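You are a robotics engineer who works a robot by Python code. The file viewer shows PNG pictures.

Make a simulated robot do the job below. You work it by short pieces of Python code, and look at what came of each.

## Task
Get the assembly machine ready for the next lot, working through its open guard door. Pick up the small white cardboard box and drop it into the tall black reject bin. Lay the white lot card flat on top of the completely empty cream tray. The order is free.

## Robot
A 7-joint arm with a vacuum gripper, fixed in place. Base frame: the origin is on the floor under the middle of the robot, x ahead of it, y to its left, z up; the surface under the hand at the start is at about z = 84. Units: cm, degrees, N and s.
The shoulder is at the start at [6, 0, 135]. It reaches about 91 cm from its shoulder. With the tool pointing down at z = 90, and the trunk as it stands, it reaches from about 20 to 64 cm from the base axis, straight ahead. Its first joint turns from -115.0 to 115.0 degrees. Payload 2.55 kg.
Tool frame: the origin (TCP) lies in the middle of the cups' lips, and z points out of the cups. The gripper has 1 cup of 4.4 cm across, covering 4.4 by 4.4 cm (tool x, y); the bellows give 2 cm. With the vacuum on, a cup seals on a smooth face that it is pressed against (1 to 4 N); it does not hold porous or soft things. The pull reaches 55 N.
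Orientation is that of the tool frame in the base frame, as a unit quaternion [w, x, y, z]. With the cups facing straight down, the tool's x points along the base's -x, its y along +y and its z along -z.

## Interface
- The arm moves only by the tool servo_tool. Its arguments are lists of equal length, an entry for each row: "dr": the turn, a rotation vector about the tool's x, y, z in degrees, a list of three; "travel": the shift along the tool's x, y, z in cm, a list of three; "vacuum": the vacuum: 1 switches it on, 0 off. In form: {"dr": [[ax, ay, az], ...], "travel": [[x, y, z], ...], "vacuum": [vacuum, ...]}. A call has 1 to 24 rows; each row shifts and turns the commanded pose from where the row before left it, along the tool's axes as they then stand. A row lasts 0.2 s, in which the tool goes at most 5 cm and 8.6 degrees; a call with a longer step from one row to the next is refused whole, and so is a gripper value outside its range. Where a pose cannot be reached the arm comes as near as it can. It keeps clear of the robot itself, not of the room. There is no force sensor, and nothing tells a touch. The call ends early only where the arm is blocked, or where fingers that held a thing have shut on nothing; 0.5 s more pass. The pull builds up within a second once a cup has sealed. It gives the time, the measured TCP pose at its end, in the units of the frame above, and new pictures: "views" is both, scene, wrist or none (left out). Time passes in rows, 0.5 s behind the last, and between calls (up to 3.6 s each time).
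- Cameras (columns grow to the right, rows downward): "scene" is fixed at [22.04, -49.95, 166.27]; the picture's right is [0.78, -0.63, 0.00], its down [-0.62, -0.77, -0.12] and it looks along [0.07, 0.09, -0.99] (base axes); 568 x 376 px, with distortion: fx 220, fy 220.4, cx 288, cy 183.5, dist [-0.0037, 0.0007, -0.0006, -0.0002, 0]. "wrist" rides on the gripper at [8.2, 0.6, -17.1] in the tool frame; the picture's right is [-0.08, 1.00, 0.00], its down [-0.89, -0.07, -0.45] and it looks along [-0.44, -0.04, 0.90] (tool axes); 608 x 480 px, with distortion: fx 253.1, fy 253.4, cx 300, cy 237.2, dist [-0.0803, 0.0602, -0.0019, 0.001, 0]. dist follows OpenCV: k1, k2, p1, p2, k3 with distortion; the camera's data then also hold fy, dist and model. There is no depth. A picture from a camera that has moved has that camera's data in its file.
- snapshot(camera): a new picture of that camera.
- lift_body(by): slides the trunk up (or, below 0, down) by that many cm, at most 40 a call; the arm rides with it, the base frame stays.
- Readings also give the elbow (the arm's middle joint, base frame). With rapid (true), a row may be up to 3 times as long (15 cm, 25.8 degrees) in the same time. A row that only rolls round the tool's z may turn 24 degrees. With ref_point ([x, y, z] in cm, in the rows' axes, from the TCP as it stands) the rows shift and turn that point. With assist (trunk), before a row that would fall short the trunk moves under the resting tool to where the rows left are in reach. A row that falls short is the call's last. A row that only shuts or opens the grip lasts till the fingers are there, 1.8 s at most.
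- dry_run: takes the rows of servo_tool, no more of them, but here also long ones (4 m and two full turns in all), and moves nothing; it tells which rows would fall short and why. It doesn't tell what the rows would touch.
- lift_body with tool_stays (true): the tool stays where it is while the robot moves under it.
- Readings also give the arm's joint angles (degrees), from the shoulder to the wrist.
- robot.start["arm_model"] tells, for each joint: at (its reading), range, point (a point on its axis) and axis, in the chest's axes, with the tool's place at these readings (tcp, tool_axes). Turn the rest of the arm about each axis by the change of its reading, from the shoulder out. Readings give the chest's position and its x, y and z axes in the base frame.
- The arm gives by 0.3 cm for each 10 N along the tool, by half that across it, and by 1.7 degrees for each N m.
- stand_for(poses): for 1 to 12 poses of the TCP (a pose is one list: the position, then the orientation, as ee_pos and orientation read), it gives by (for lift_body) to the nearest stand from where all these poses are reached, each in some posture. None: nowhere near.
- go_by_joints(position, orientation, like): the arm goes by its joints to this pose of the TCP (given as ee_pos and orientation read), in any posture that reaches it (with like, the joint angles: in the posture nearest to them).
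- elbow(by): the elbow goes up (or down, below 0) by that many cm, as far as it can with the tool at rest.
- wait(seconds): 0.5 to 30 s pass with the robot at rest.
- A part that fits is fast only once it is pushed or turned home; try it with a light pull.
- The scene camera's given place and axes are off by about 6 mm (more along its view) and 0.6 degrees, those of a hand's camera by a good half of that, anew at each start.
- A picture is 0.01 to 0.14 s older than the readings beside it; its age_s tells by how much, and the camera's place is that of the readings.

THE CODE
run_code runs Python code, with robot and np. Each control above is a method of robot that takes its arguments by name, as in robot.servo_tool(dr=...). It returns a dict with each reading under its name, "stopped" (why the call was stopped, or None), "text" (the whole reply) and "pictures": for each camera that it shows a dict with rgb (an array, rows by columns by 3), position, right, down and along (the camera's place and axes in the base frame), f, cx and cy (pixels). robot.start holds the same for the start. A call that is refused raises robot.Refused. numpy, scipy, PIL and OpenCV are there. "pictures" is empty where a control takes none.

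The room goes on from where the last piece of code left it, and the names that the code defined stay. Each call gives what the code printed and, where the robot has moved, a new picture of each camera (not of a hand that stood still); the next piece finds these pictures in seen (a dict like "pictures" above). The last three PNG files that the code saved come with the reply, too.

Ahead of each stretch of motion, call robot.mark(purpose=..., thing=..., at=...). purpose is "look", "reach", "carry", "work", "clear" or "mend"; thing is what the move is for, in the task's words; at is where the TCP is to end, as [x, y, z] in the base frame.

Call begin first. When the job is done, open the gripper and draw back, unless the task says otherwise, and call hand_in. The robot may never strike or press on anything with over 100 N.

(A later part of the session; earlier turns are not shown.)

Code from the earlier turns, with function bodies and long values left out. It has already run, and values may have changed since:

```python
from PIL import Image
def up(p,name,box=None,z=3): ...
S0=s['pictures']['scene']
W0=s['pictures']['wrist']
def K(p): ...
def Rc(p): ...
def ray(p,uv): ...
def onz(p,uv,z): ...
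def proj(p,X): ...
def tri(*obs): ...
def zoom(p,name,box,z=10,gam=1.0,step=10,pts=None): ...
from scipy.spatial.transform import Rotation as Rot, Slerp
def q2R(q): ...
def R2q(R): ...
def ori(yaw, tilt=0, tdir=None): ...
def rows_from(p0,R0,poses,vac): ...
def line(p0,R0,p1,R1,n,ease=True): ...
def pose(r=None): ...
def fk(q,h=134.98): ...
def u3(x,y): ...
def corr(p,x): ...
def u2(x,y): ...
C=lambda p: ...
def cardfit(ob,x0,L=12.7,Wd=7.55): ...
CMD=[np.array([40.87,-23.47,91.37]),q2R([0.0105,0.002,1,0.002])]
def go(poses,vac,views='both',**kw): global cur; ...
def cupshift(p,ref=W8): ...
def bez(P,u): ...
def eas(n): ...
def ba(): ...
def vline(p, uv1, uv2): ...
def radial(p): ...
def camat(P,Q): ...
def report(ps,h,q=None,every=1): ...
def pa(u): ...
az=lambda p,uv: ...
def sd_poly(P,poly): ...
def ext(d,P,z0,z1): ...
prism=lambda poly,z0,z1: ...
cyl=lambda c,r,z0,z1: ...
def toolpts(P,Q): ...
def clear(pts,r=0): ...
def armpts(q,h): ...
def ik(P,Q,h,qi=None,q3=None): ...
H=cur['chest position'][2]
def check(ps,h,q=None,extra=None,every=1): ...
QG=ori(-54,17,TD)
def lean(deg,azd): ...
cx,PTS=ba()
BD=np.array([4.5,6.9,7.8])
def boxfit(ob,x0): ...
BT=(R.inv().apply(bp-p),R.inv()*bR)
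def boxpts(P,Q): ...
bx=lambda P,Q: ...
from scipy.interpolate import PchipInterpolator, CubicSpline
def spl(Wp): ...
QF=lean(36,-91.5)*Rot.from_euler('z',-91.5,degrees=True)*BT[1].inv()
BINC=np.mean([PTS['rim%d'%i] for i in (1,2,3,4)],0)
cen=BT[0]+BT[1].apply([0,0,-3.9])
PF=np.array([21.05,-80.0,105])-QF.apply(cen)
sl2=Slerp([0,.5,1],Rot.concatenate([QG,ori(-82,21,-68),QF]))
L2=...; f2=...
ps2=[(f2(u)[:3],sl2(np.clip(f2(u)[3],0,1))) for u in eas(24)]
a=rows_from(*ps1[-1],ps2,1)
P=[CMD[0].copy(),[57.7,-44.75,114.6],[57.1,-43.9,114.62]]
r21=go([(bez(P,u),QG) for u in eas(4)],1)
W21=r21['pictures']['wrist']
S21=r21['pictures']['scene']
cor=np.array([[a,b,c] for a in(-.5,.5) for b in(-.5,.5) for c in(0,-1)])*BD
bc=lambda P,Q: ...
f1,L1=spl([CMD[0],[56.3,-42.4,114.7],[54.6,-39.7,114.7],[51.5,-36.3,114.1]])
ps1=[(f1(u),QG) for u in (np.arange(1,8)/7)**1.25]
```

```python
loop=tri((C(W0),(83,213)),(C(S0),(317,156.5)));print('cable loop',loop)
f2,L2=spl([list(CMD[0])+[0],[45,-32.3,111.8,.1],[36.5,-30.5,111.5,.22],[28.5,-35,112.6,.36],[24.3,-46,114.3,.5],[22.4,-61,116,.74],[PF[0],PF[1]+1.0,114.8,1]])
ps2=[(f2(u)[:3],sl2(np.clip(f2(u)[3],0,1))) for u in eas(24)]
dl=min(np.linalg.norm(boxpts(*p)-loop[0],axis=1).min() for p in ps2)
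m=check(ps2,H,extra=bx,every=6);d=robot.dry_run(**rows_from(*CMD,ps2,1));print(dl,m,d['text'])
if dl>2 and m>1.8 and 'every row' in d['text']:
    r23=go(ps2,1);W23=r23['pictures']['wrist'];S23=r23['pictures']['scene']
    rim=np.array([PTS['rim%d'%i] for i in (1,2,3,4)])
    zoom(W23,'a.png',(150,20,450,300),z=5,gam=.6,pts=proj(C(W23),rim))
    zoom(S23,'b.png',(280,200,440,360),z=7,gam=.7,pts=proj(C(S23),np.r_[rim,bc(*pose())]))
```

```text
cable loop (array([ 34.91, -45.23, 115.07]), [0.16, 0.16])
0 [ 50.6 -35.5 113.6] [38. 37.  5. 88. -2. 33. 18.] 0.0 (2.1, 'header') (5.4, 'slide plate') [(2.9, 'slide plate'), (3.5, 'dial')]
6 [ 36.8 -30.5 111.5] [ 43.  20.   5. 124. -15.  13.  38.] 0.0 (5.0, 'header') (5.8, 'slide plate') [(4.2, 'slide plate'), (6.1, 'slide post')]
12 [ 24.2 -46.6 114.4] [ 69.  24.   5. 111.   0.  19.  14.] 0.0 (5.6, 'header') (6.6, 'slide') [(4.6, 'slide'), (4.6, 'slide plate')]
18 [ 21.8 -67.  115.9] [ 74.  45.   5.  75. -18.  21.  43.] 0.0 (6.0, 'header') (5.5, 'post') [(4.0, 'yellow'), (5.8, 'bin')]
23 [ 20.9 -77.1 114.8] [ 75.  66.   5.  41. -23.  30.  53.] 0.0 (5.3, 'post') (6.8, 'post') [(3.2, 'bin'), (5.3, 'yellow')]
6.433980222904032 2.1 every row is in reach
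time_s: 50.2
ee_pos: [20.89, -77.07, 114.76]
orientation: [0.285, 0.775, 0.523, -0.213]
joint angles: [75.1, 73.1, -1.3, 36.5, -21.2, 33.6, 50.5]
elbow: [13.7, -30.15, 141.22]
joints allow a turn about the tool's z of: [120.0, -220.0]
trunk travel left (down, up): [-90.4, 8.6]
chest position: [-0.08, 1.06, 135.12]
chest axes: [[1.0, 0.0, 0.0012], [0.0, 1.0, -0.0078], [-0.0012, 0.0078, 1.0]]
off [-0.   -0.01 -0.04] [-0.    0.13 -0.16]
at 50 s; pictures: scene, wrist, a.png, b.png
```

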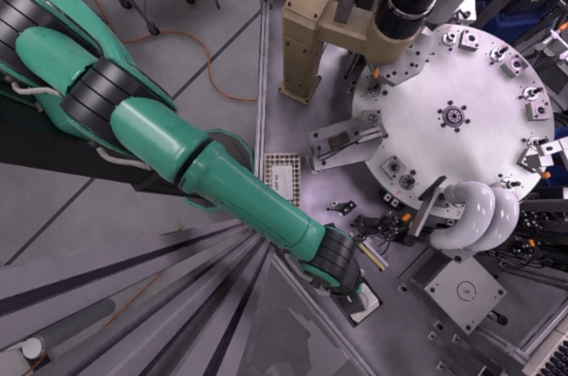

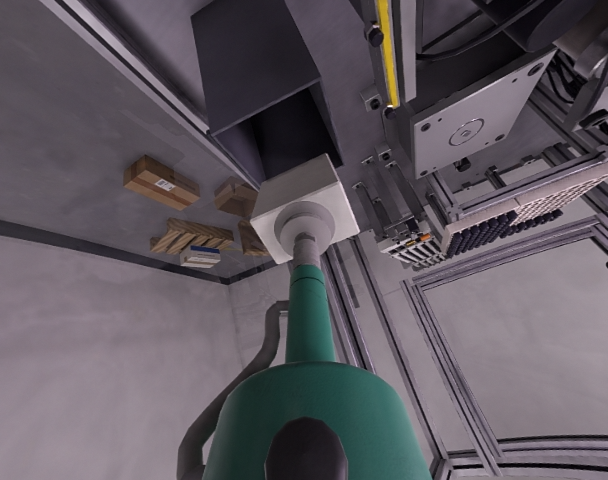

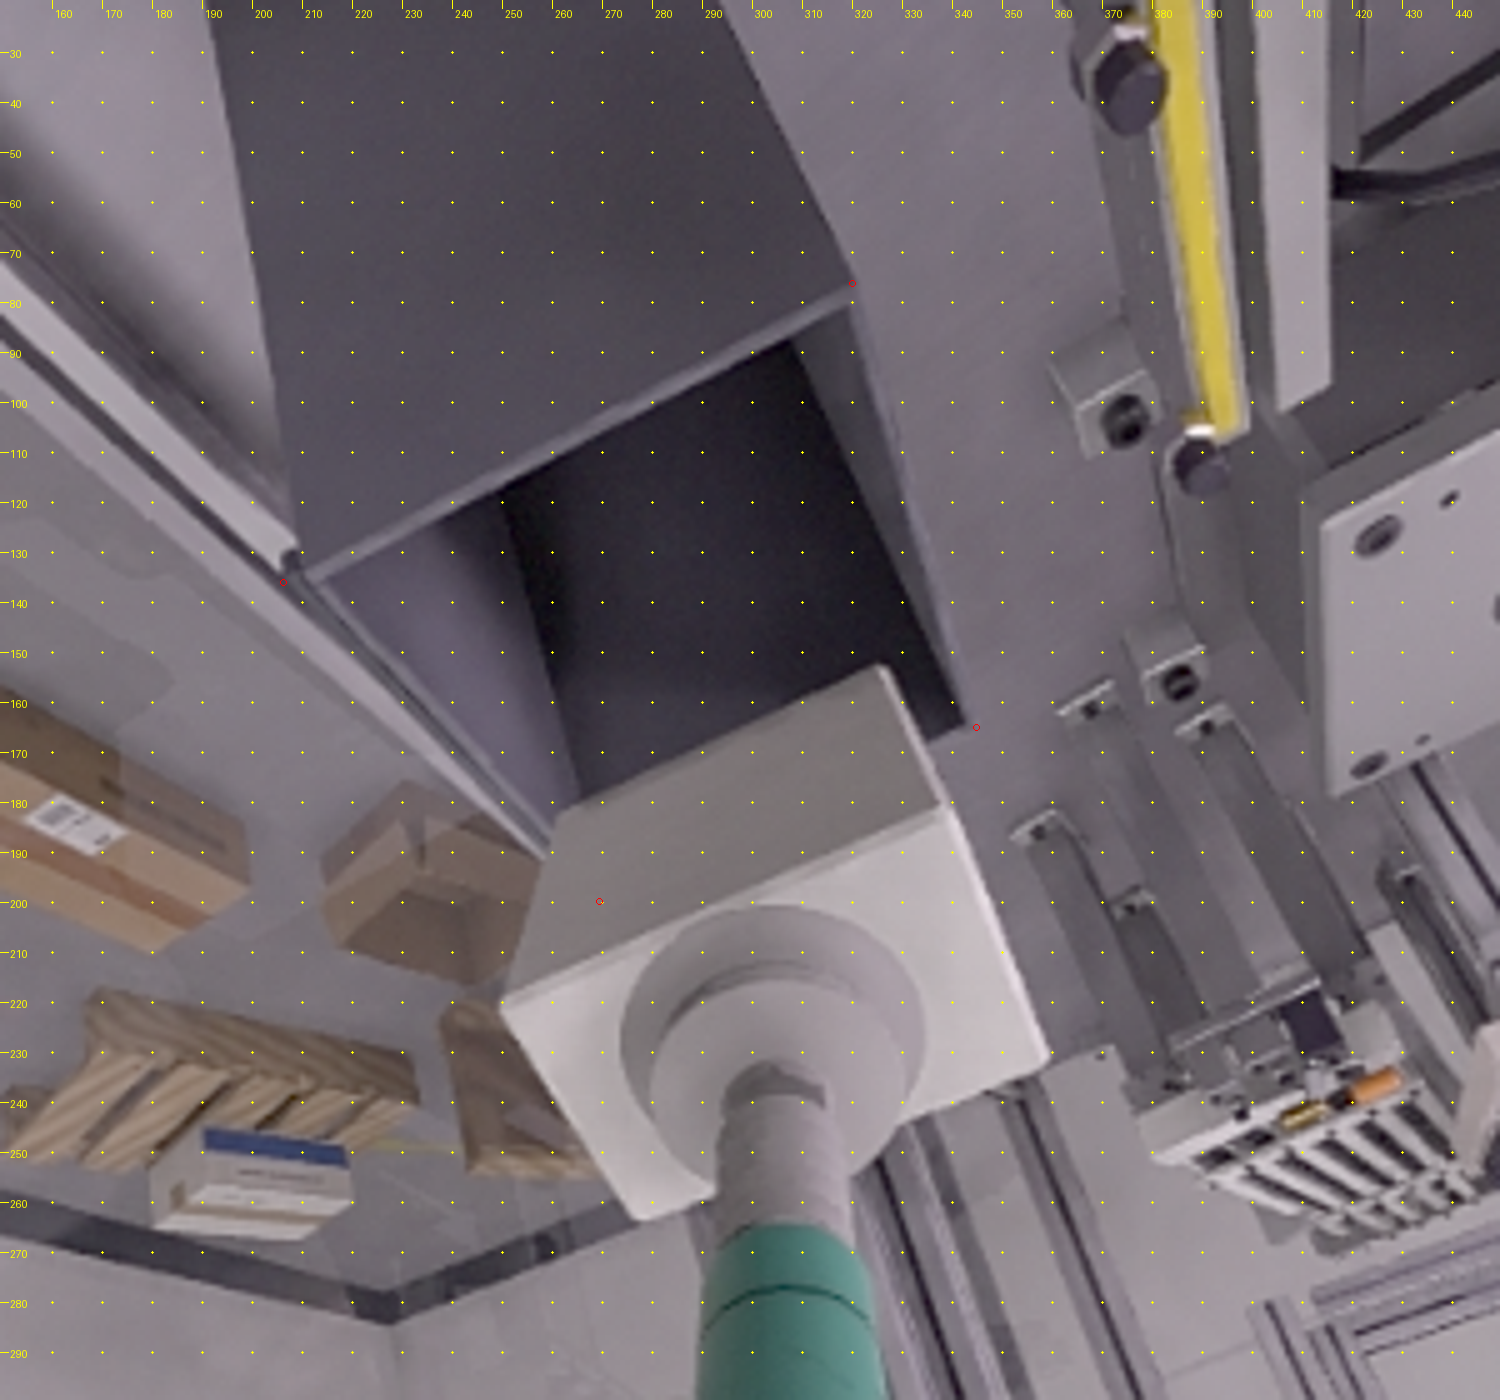

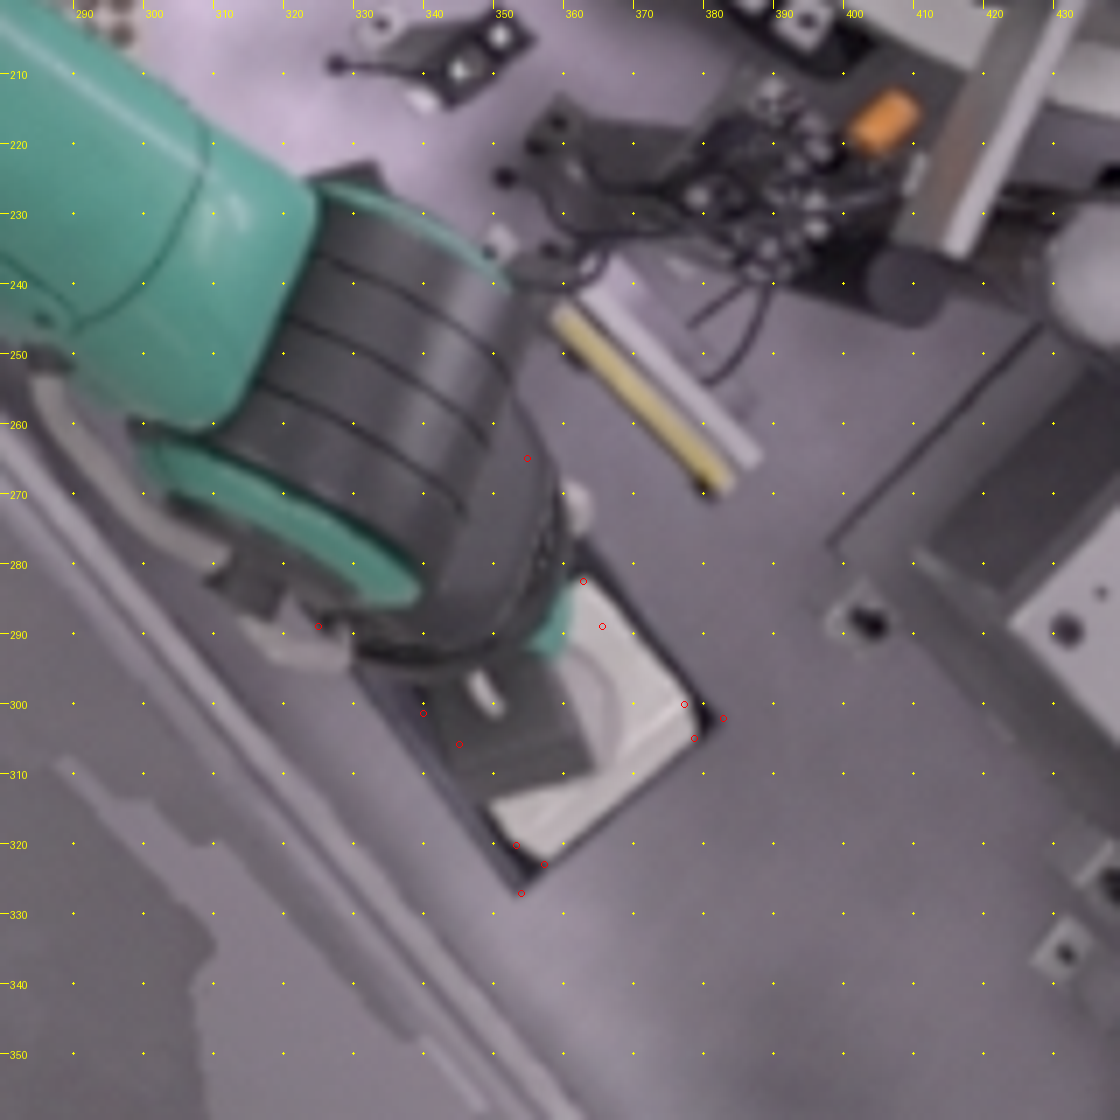

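```python
PF=np.array([21.05,-79.75,104.3])-QF.apply(cen)
ps=line(*CMD,PF,QF,6)
m=check(ps,H,extra=bx);d=robot.dry_run(**rows_from(*CMD,ps,1));print(m,d['text'])
if m>1.0 and 'every row' in d['text']:
    robot.mark(purpose='carry',thing='small white cardboard box',at=[float(v) for v in PF])
    r24=go(ps,1)
    up(r24['pictures']['wrist'],'a.png',z=2)
    if not r24['stopped'] and np.linalg.norm(np.array(r24['ee_pos'])-PF)<.6:
        robot.mark(purpose='clear',thing='small white cardboard box',at=[float(v) for v in PF])
        r25=go([ps[-1]]*4,0)
```

```text
0 [ 20.9 -77.1 114. ] [ 75.  67.   5.  41. -24.  30.  53.] 0.0 (5.2, 'post') (6.8, 'post') [(2.5, 'bin'), (5.2, 'yellow')]
1 [ 20.9 -77.3 112.8] [ 75.  68.   5.  39. -24.  29.  54.] 0.0 (5.2, 'post') (6.8, 'post') [(1.6, 'bin'), (5.2, 'yellow')]
2 [ 20.9 -77.4 111.2] [ 75.  71.   5.  38. -24.  28.  54.] 0.0 (5.2, 'post') (5.8, 'bin') [(1.4, 'bin'), (5.1, 'yellow')]
3 [ 20.9 -77.6 109.7] [ 75.  73.   5.  36. -25.  28.  55.] 0.0 (5.1, 'post') (4.4, 'bin') [(1.4, 'bin'), (5.1, 'yellow')]
4 [ 20.9 -77.7 108.4] [ 75.  75.   5.  34. -25.  28.  55.] 0.0 (5.1, 'post') (3.2, 'bin') [(1.4, 'bin'), (5.1, 'yellow')]
5 [ 20.9 -77.8 107.6] [ 75.  77.   5.  32. -25.  28.  55.] 0.0 (5.1, 'post') (2.6, 'bin') [(1.4, 'bin'), (5.1, 'yellow')]
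1.4 every row is in reach
time_s: 52.5
ee_pos: [20.84, -77.62, 107.5]
orientation: [0.285, 0.775, 0.523, -0.213]
joint angles: [75.3, 86.2, -3.8, 27.1, -21.7, 32.4, 51.0]
elbow: [13.96, -30.66, 134.65]
joints allow a turn about the tool's z of: [120.0, -220.0]
trunk travel left (down, up): [-90.4, 8.6]
chest position: [-0.08, 1.02, 135.13]
chest axes: [[1.0, 0.0, 0.0011], [0.0, 1.0, -0.0075], [-0.0011, 0.0075, 1.0]]
off [-0.05  0.19 -0.13] [-0.    0.13 -0.16]
time_s: 53.9
ee_pos: [21.13, -78.69, 107.41]
orientation: [0.284, 0.774, 0.524, -0.213]
joint angles: [75.2, 83.1, -1.9, 29.9, -23.1, 30.7, 52.6]
elbow: [14.3, -30.61, 135.79]
joints allow a turn about the tool's z of: [120.0, -220.0]
trunk travel left (down, up): [-90.4, 8.6]
chest position: [-0.1, -0.19, 135.17]
chest axes: [[1.0, 0.0, 0.0], [0.0, 1.0, 0.0017], [0.0, -0.0017, 1.0]]
off [ 0.24 -0.88 -0.22] [ 0.08  0.25 -0.03]
at 54 s; pictures: scene, wrist, a.png
```

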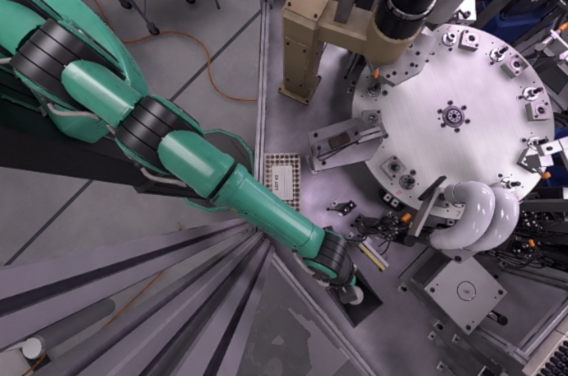

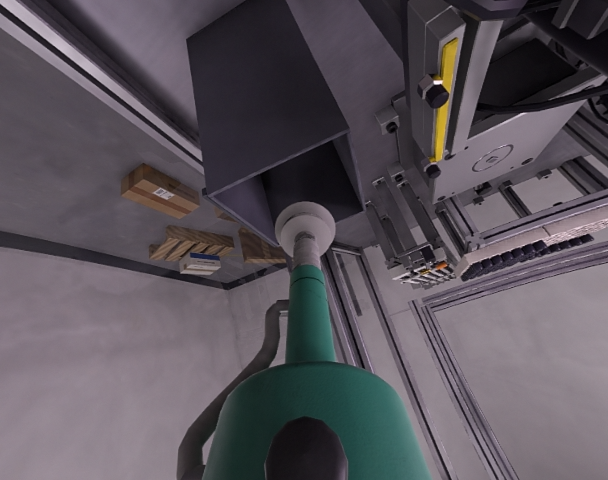

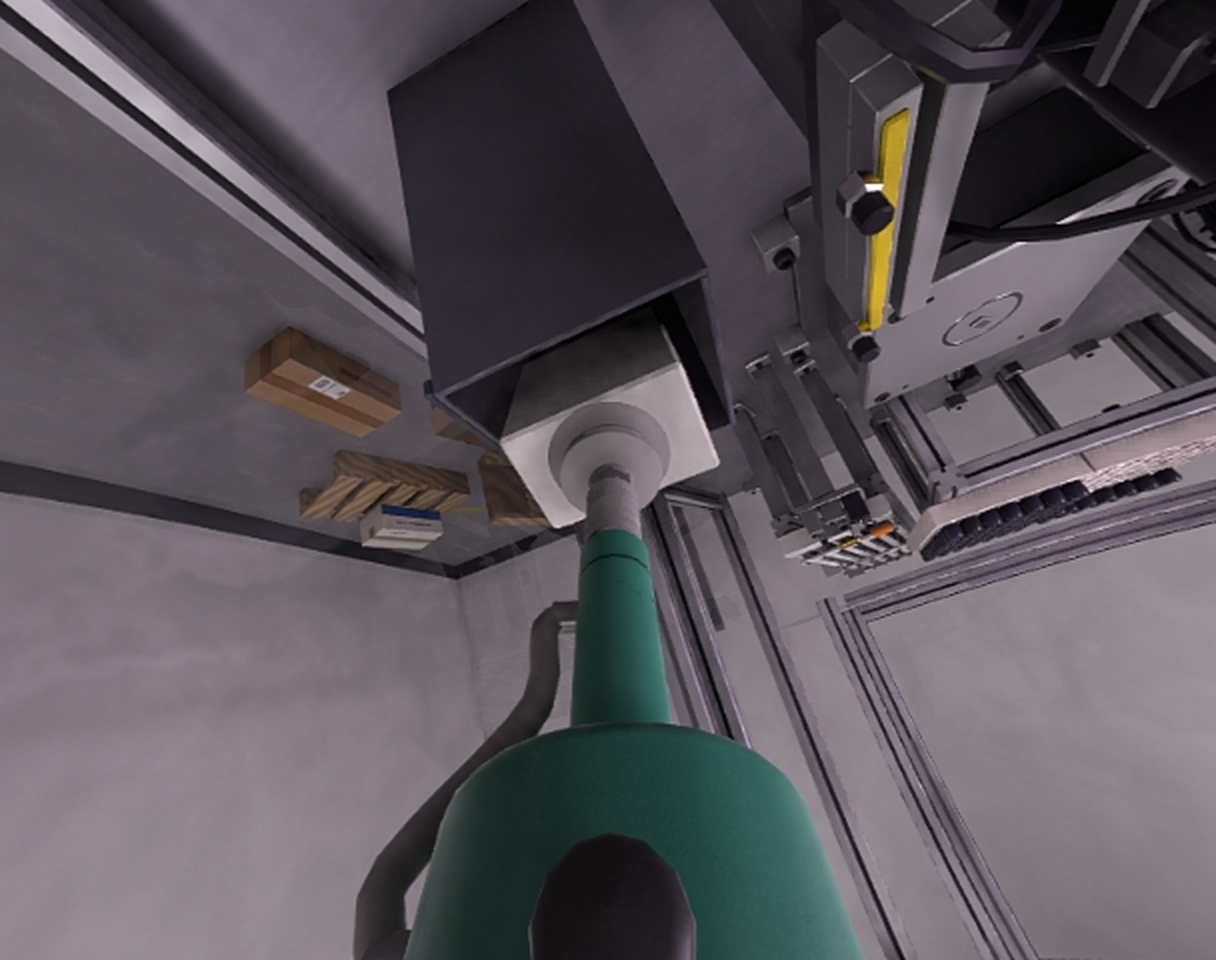

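```python
END=[23.5,-33,115];QE=ori(-85,10,-62)
P=[CMD[0].copy(),[21.2,-72,117],[23.5,-52,116],END]
sl=Slerp([0,1],Rot.concatenate([CMD[1],QE]))
ps=[(bez(P,u),sl(u)) for u in eas(16)]
m=check(ps,H,every=3);a=rows_from(*CMD,ps,0);d=robot.dry_run(**a);print(m,d['text'],np.linalg.norm(a['travel'],axis=1).max())
if m>2.5 and 'every row' in d['text']:
    robot.mark(purpose='clear',thing='small white cardboard box',at=END)
    r26=go(ps,0);W26=r26['pictures']['wrist'];S26=r26['pictures']['scene']
    o=Image.new('RGB',(1760,1360))
    for i,p in enumerate((S0,S26)): o.paste(Image.fromarray(p['rgb']).crop((250,0,470,340)).resize((880,1360),Image.BICUBIC),(880*i,0))
    o.save('a.png')
    zoom(S26,'b.png',(295,220,415,340),z=8,gam=.6)
    up(W26,'c.png',z=2)
```

```text
0 [ 20.9 -77.3 108.4] [ 75.  74.   5.  35. -23.  28.  53.] 0.0 (5.0, 'post') (3.1, 'bin') 
3 [ 21.3 -73.1 111.9] [ 75.  61.   5.  52. -17.  28.  44.] 0.0 (5.2, 'post') (6.0, 'post') 
6 [ 22.  -64.2 114.7] [ 74.  45.   5.  75. -10.  28.  34.] 0.0 (5.7, 'header') (5.6, 'post') 
9 [ 22.9 -52.  115.6] [71. 29.  5. 98. -6. 27. 27.] 0.0 (4.1, 'header') (7.2, 'post') 
12 [ 23.4 -40.2 115.4] [ 66.  17.   5. 117.  -2.  27.  24.] 0.0 (6.6, 'header') (9.1, 'slide') 
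15 [ 23.5 -33.  115. ] [ 62.  11.   5. 127.  -0.  28.  23.] 0.0 (8.4, 'header') (13.2, 'slide') 
3.1 every row is in reach 4.2617449586443445
time_s: 58.3
ee_pos: [23.65, -33.03, 115.04]
orientation: [0.083, 0.674, 0.733, -0.03]
joint angles: [61.8, 1.9, 20.3, 118.2, -0.4, 29.4, 23.8]
elbow: [10.65, -8.83, 163.94]
joints allow a turn about the tool's z of: [150.0, -190.0]
trunk travel left (down, up): [-90.4, 8.6]
chest position: [0.02, 0.08, 135.21]
chest axes: [[1.0, 0.0, 0.0003], [0.0, 1.0, -0.0003], [-0.0003, 0.0003, 1.0]]
off [ 0.15 -0.03  0.04] [-0.14 -0.02 -0.2 ]
at 58 s; pictures: scene, wrist, a.png, b.png, c.png
```

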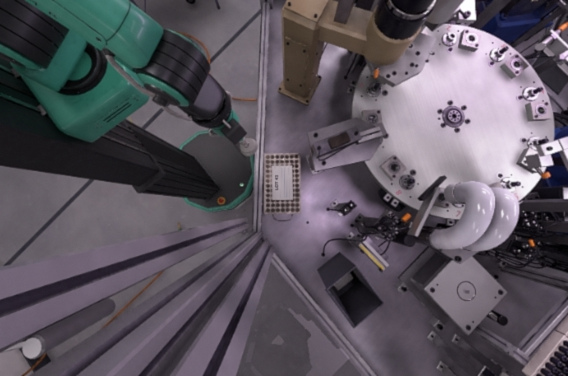

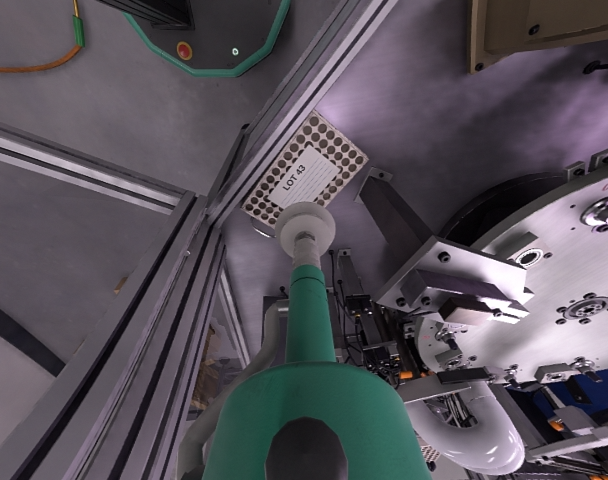

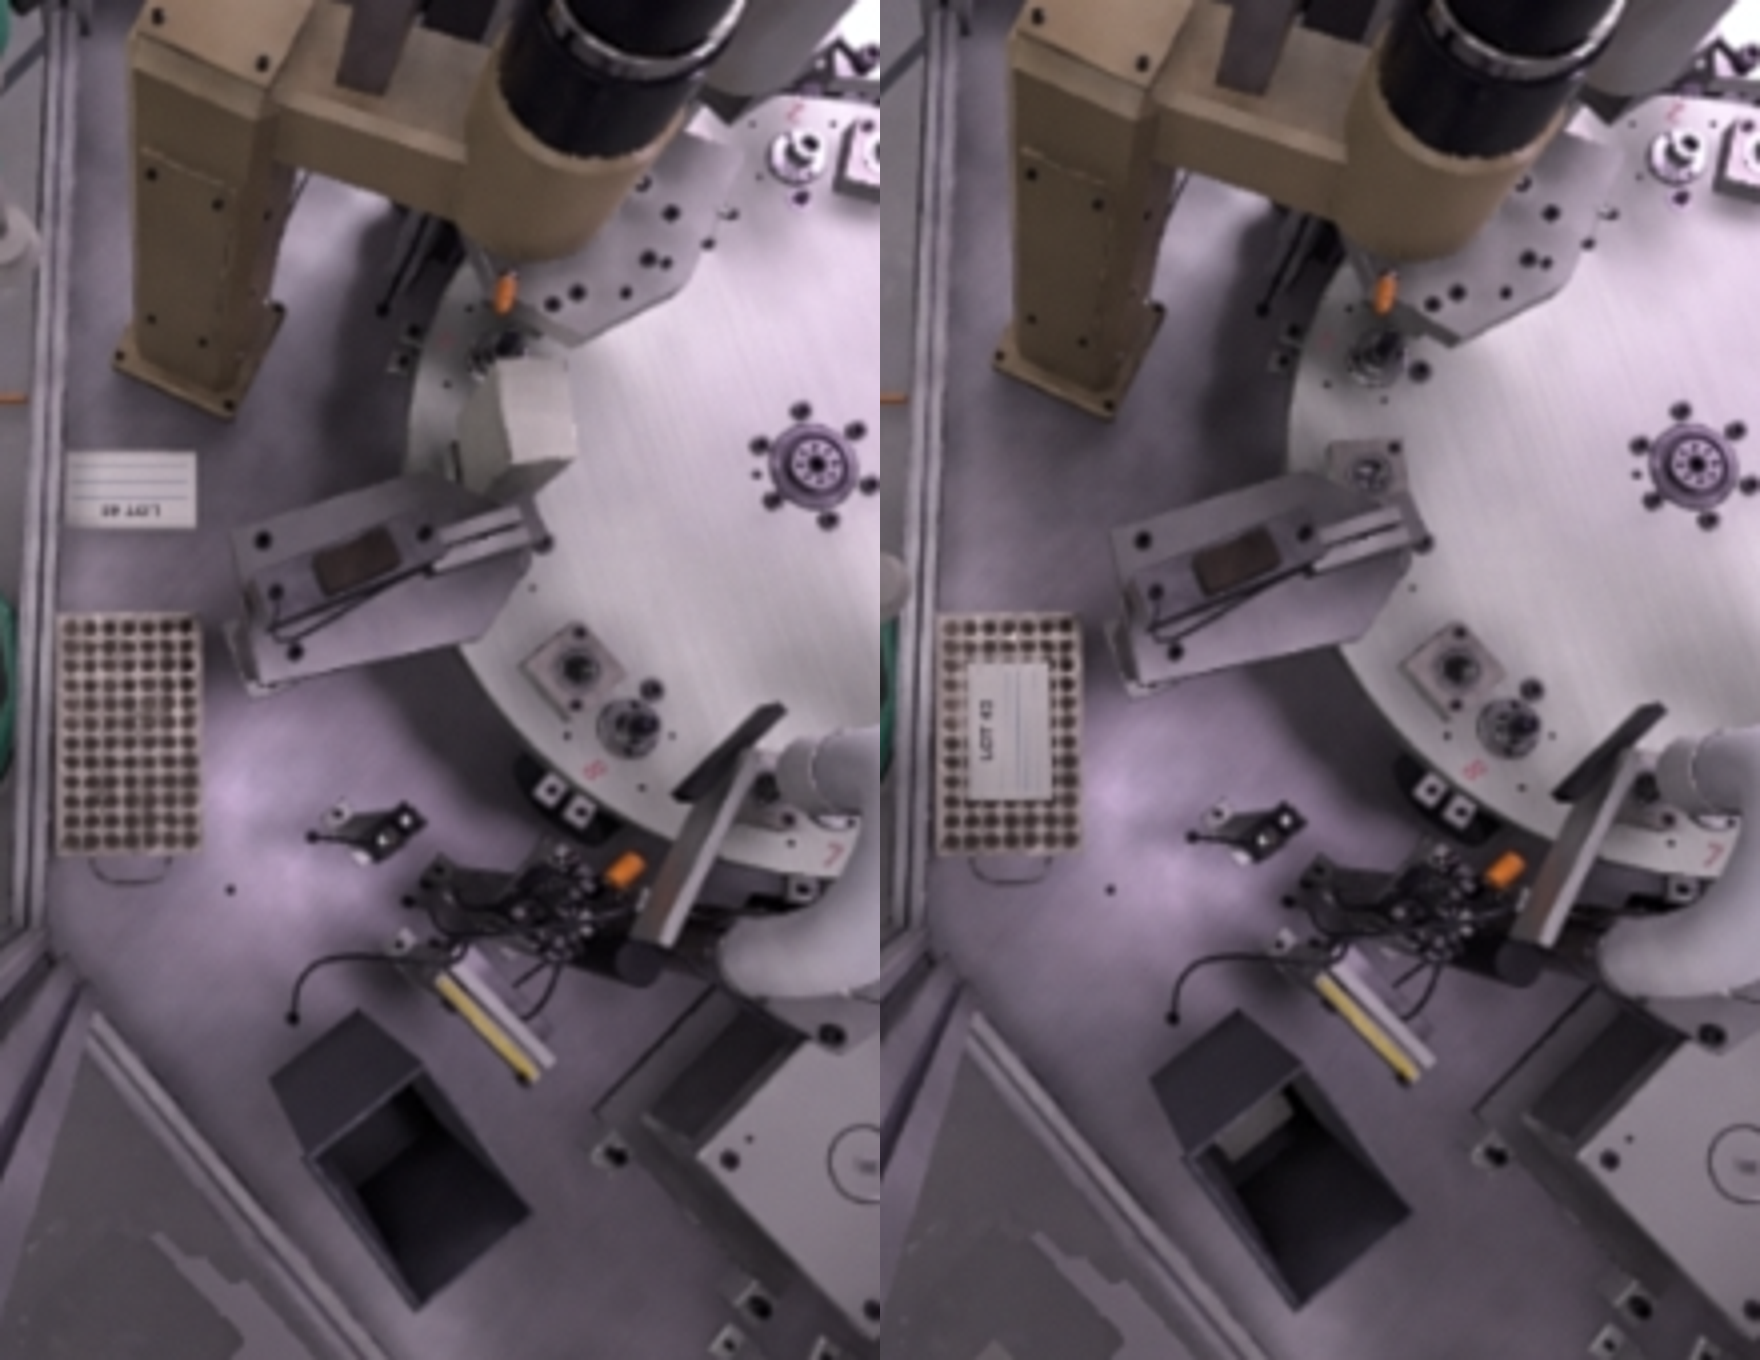

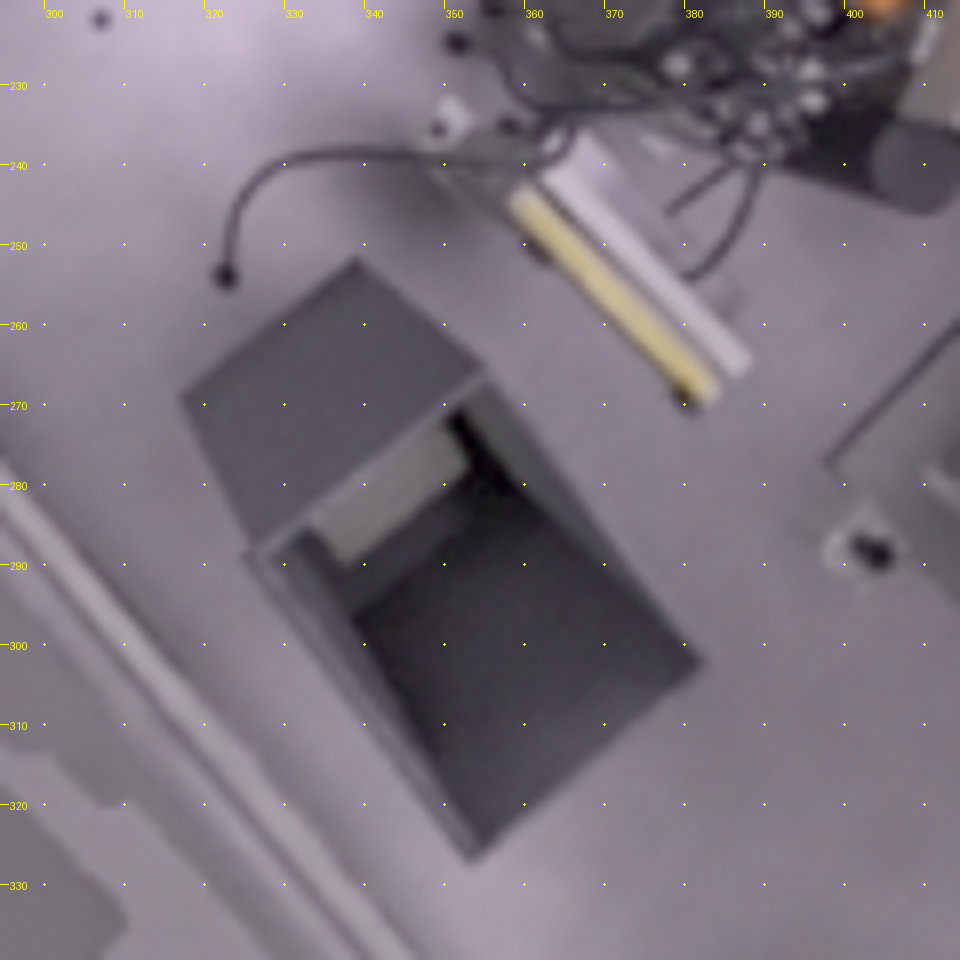

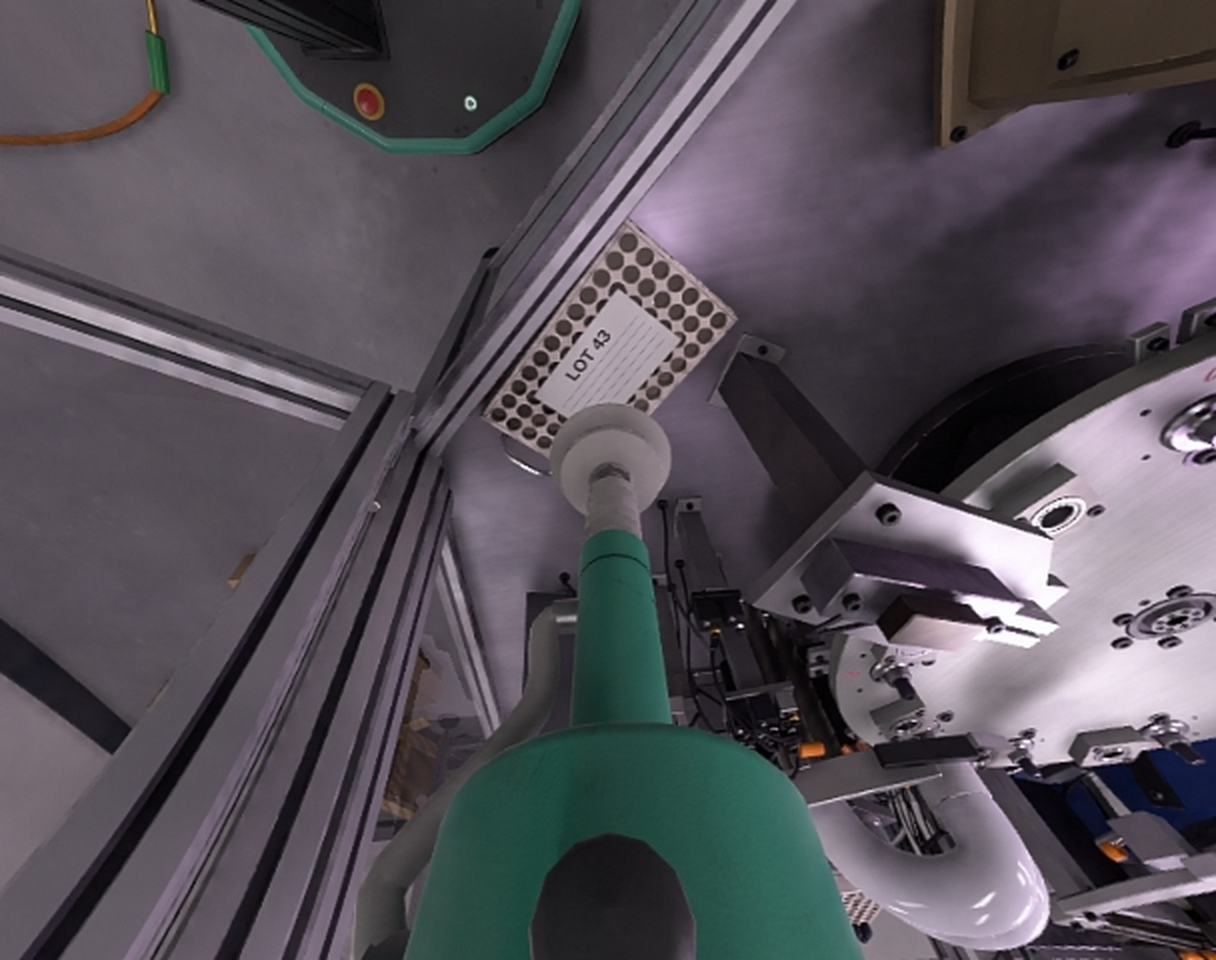

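Request:
hand_in()

```text
Handed in.
```

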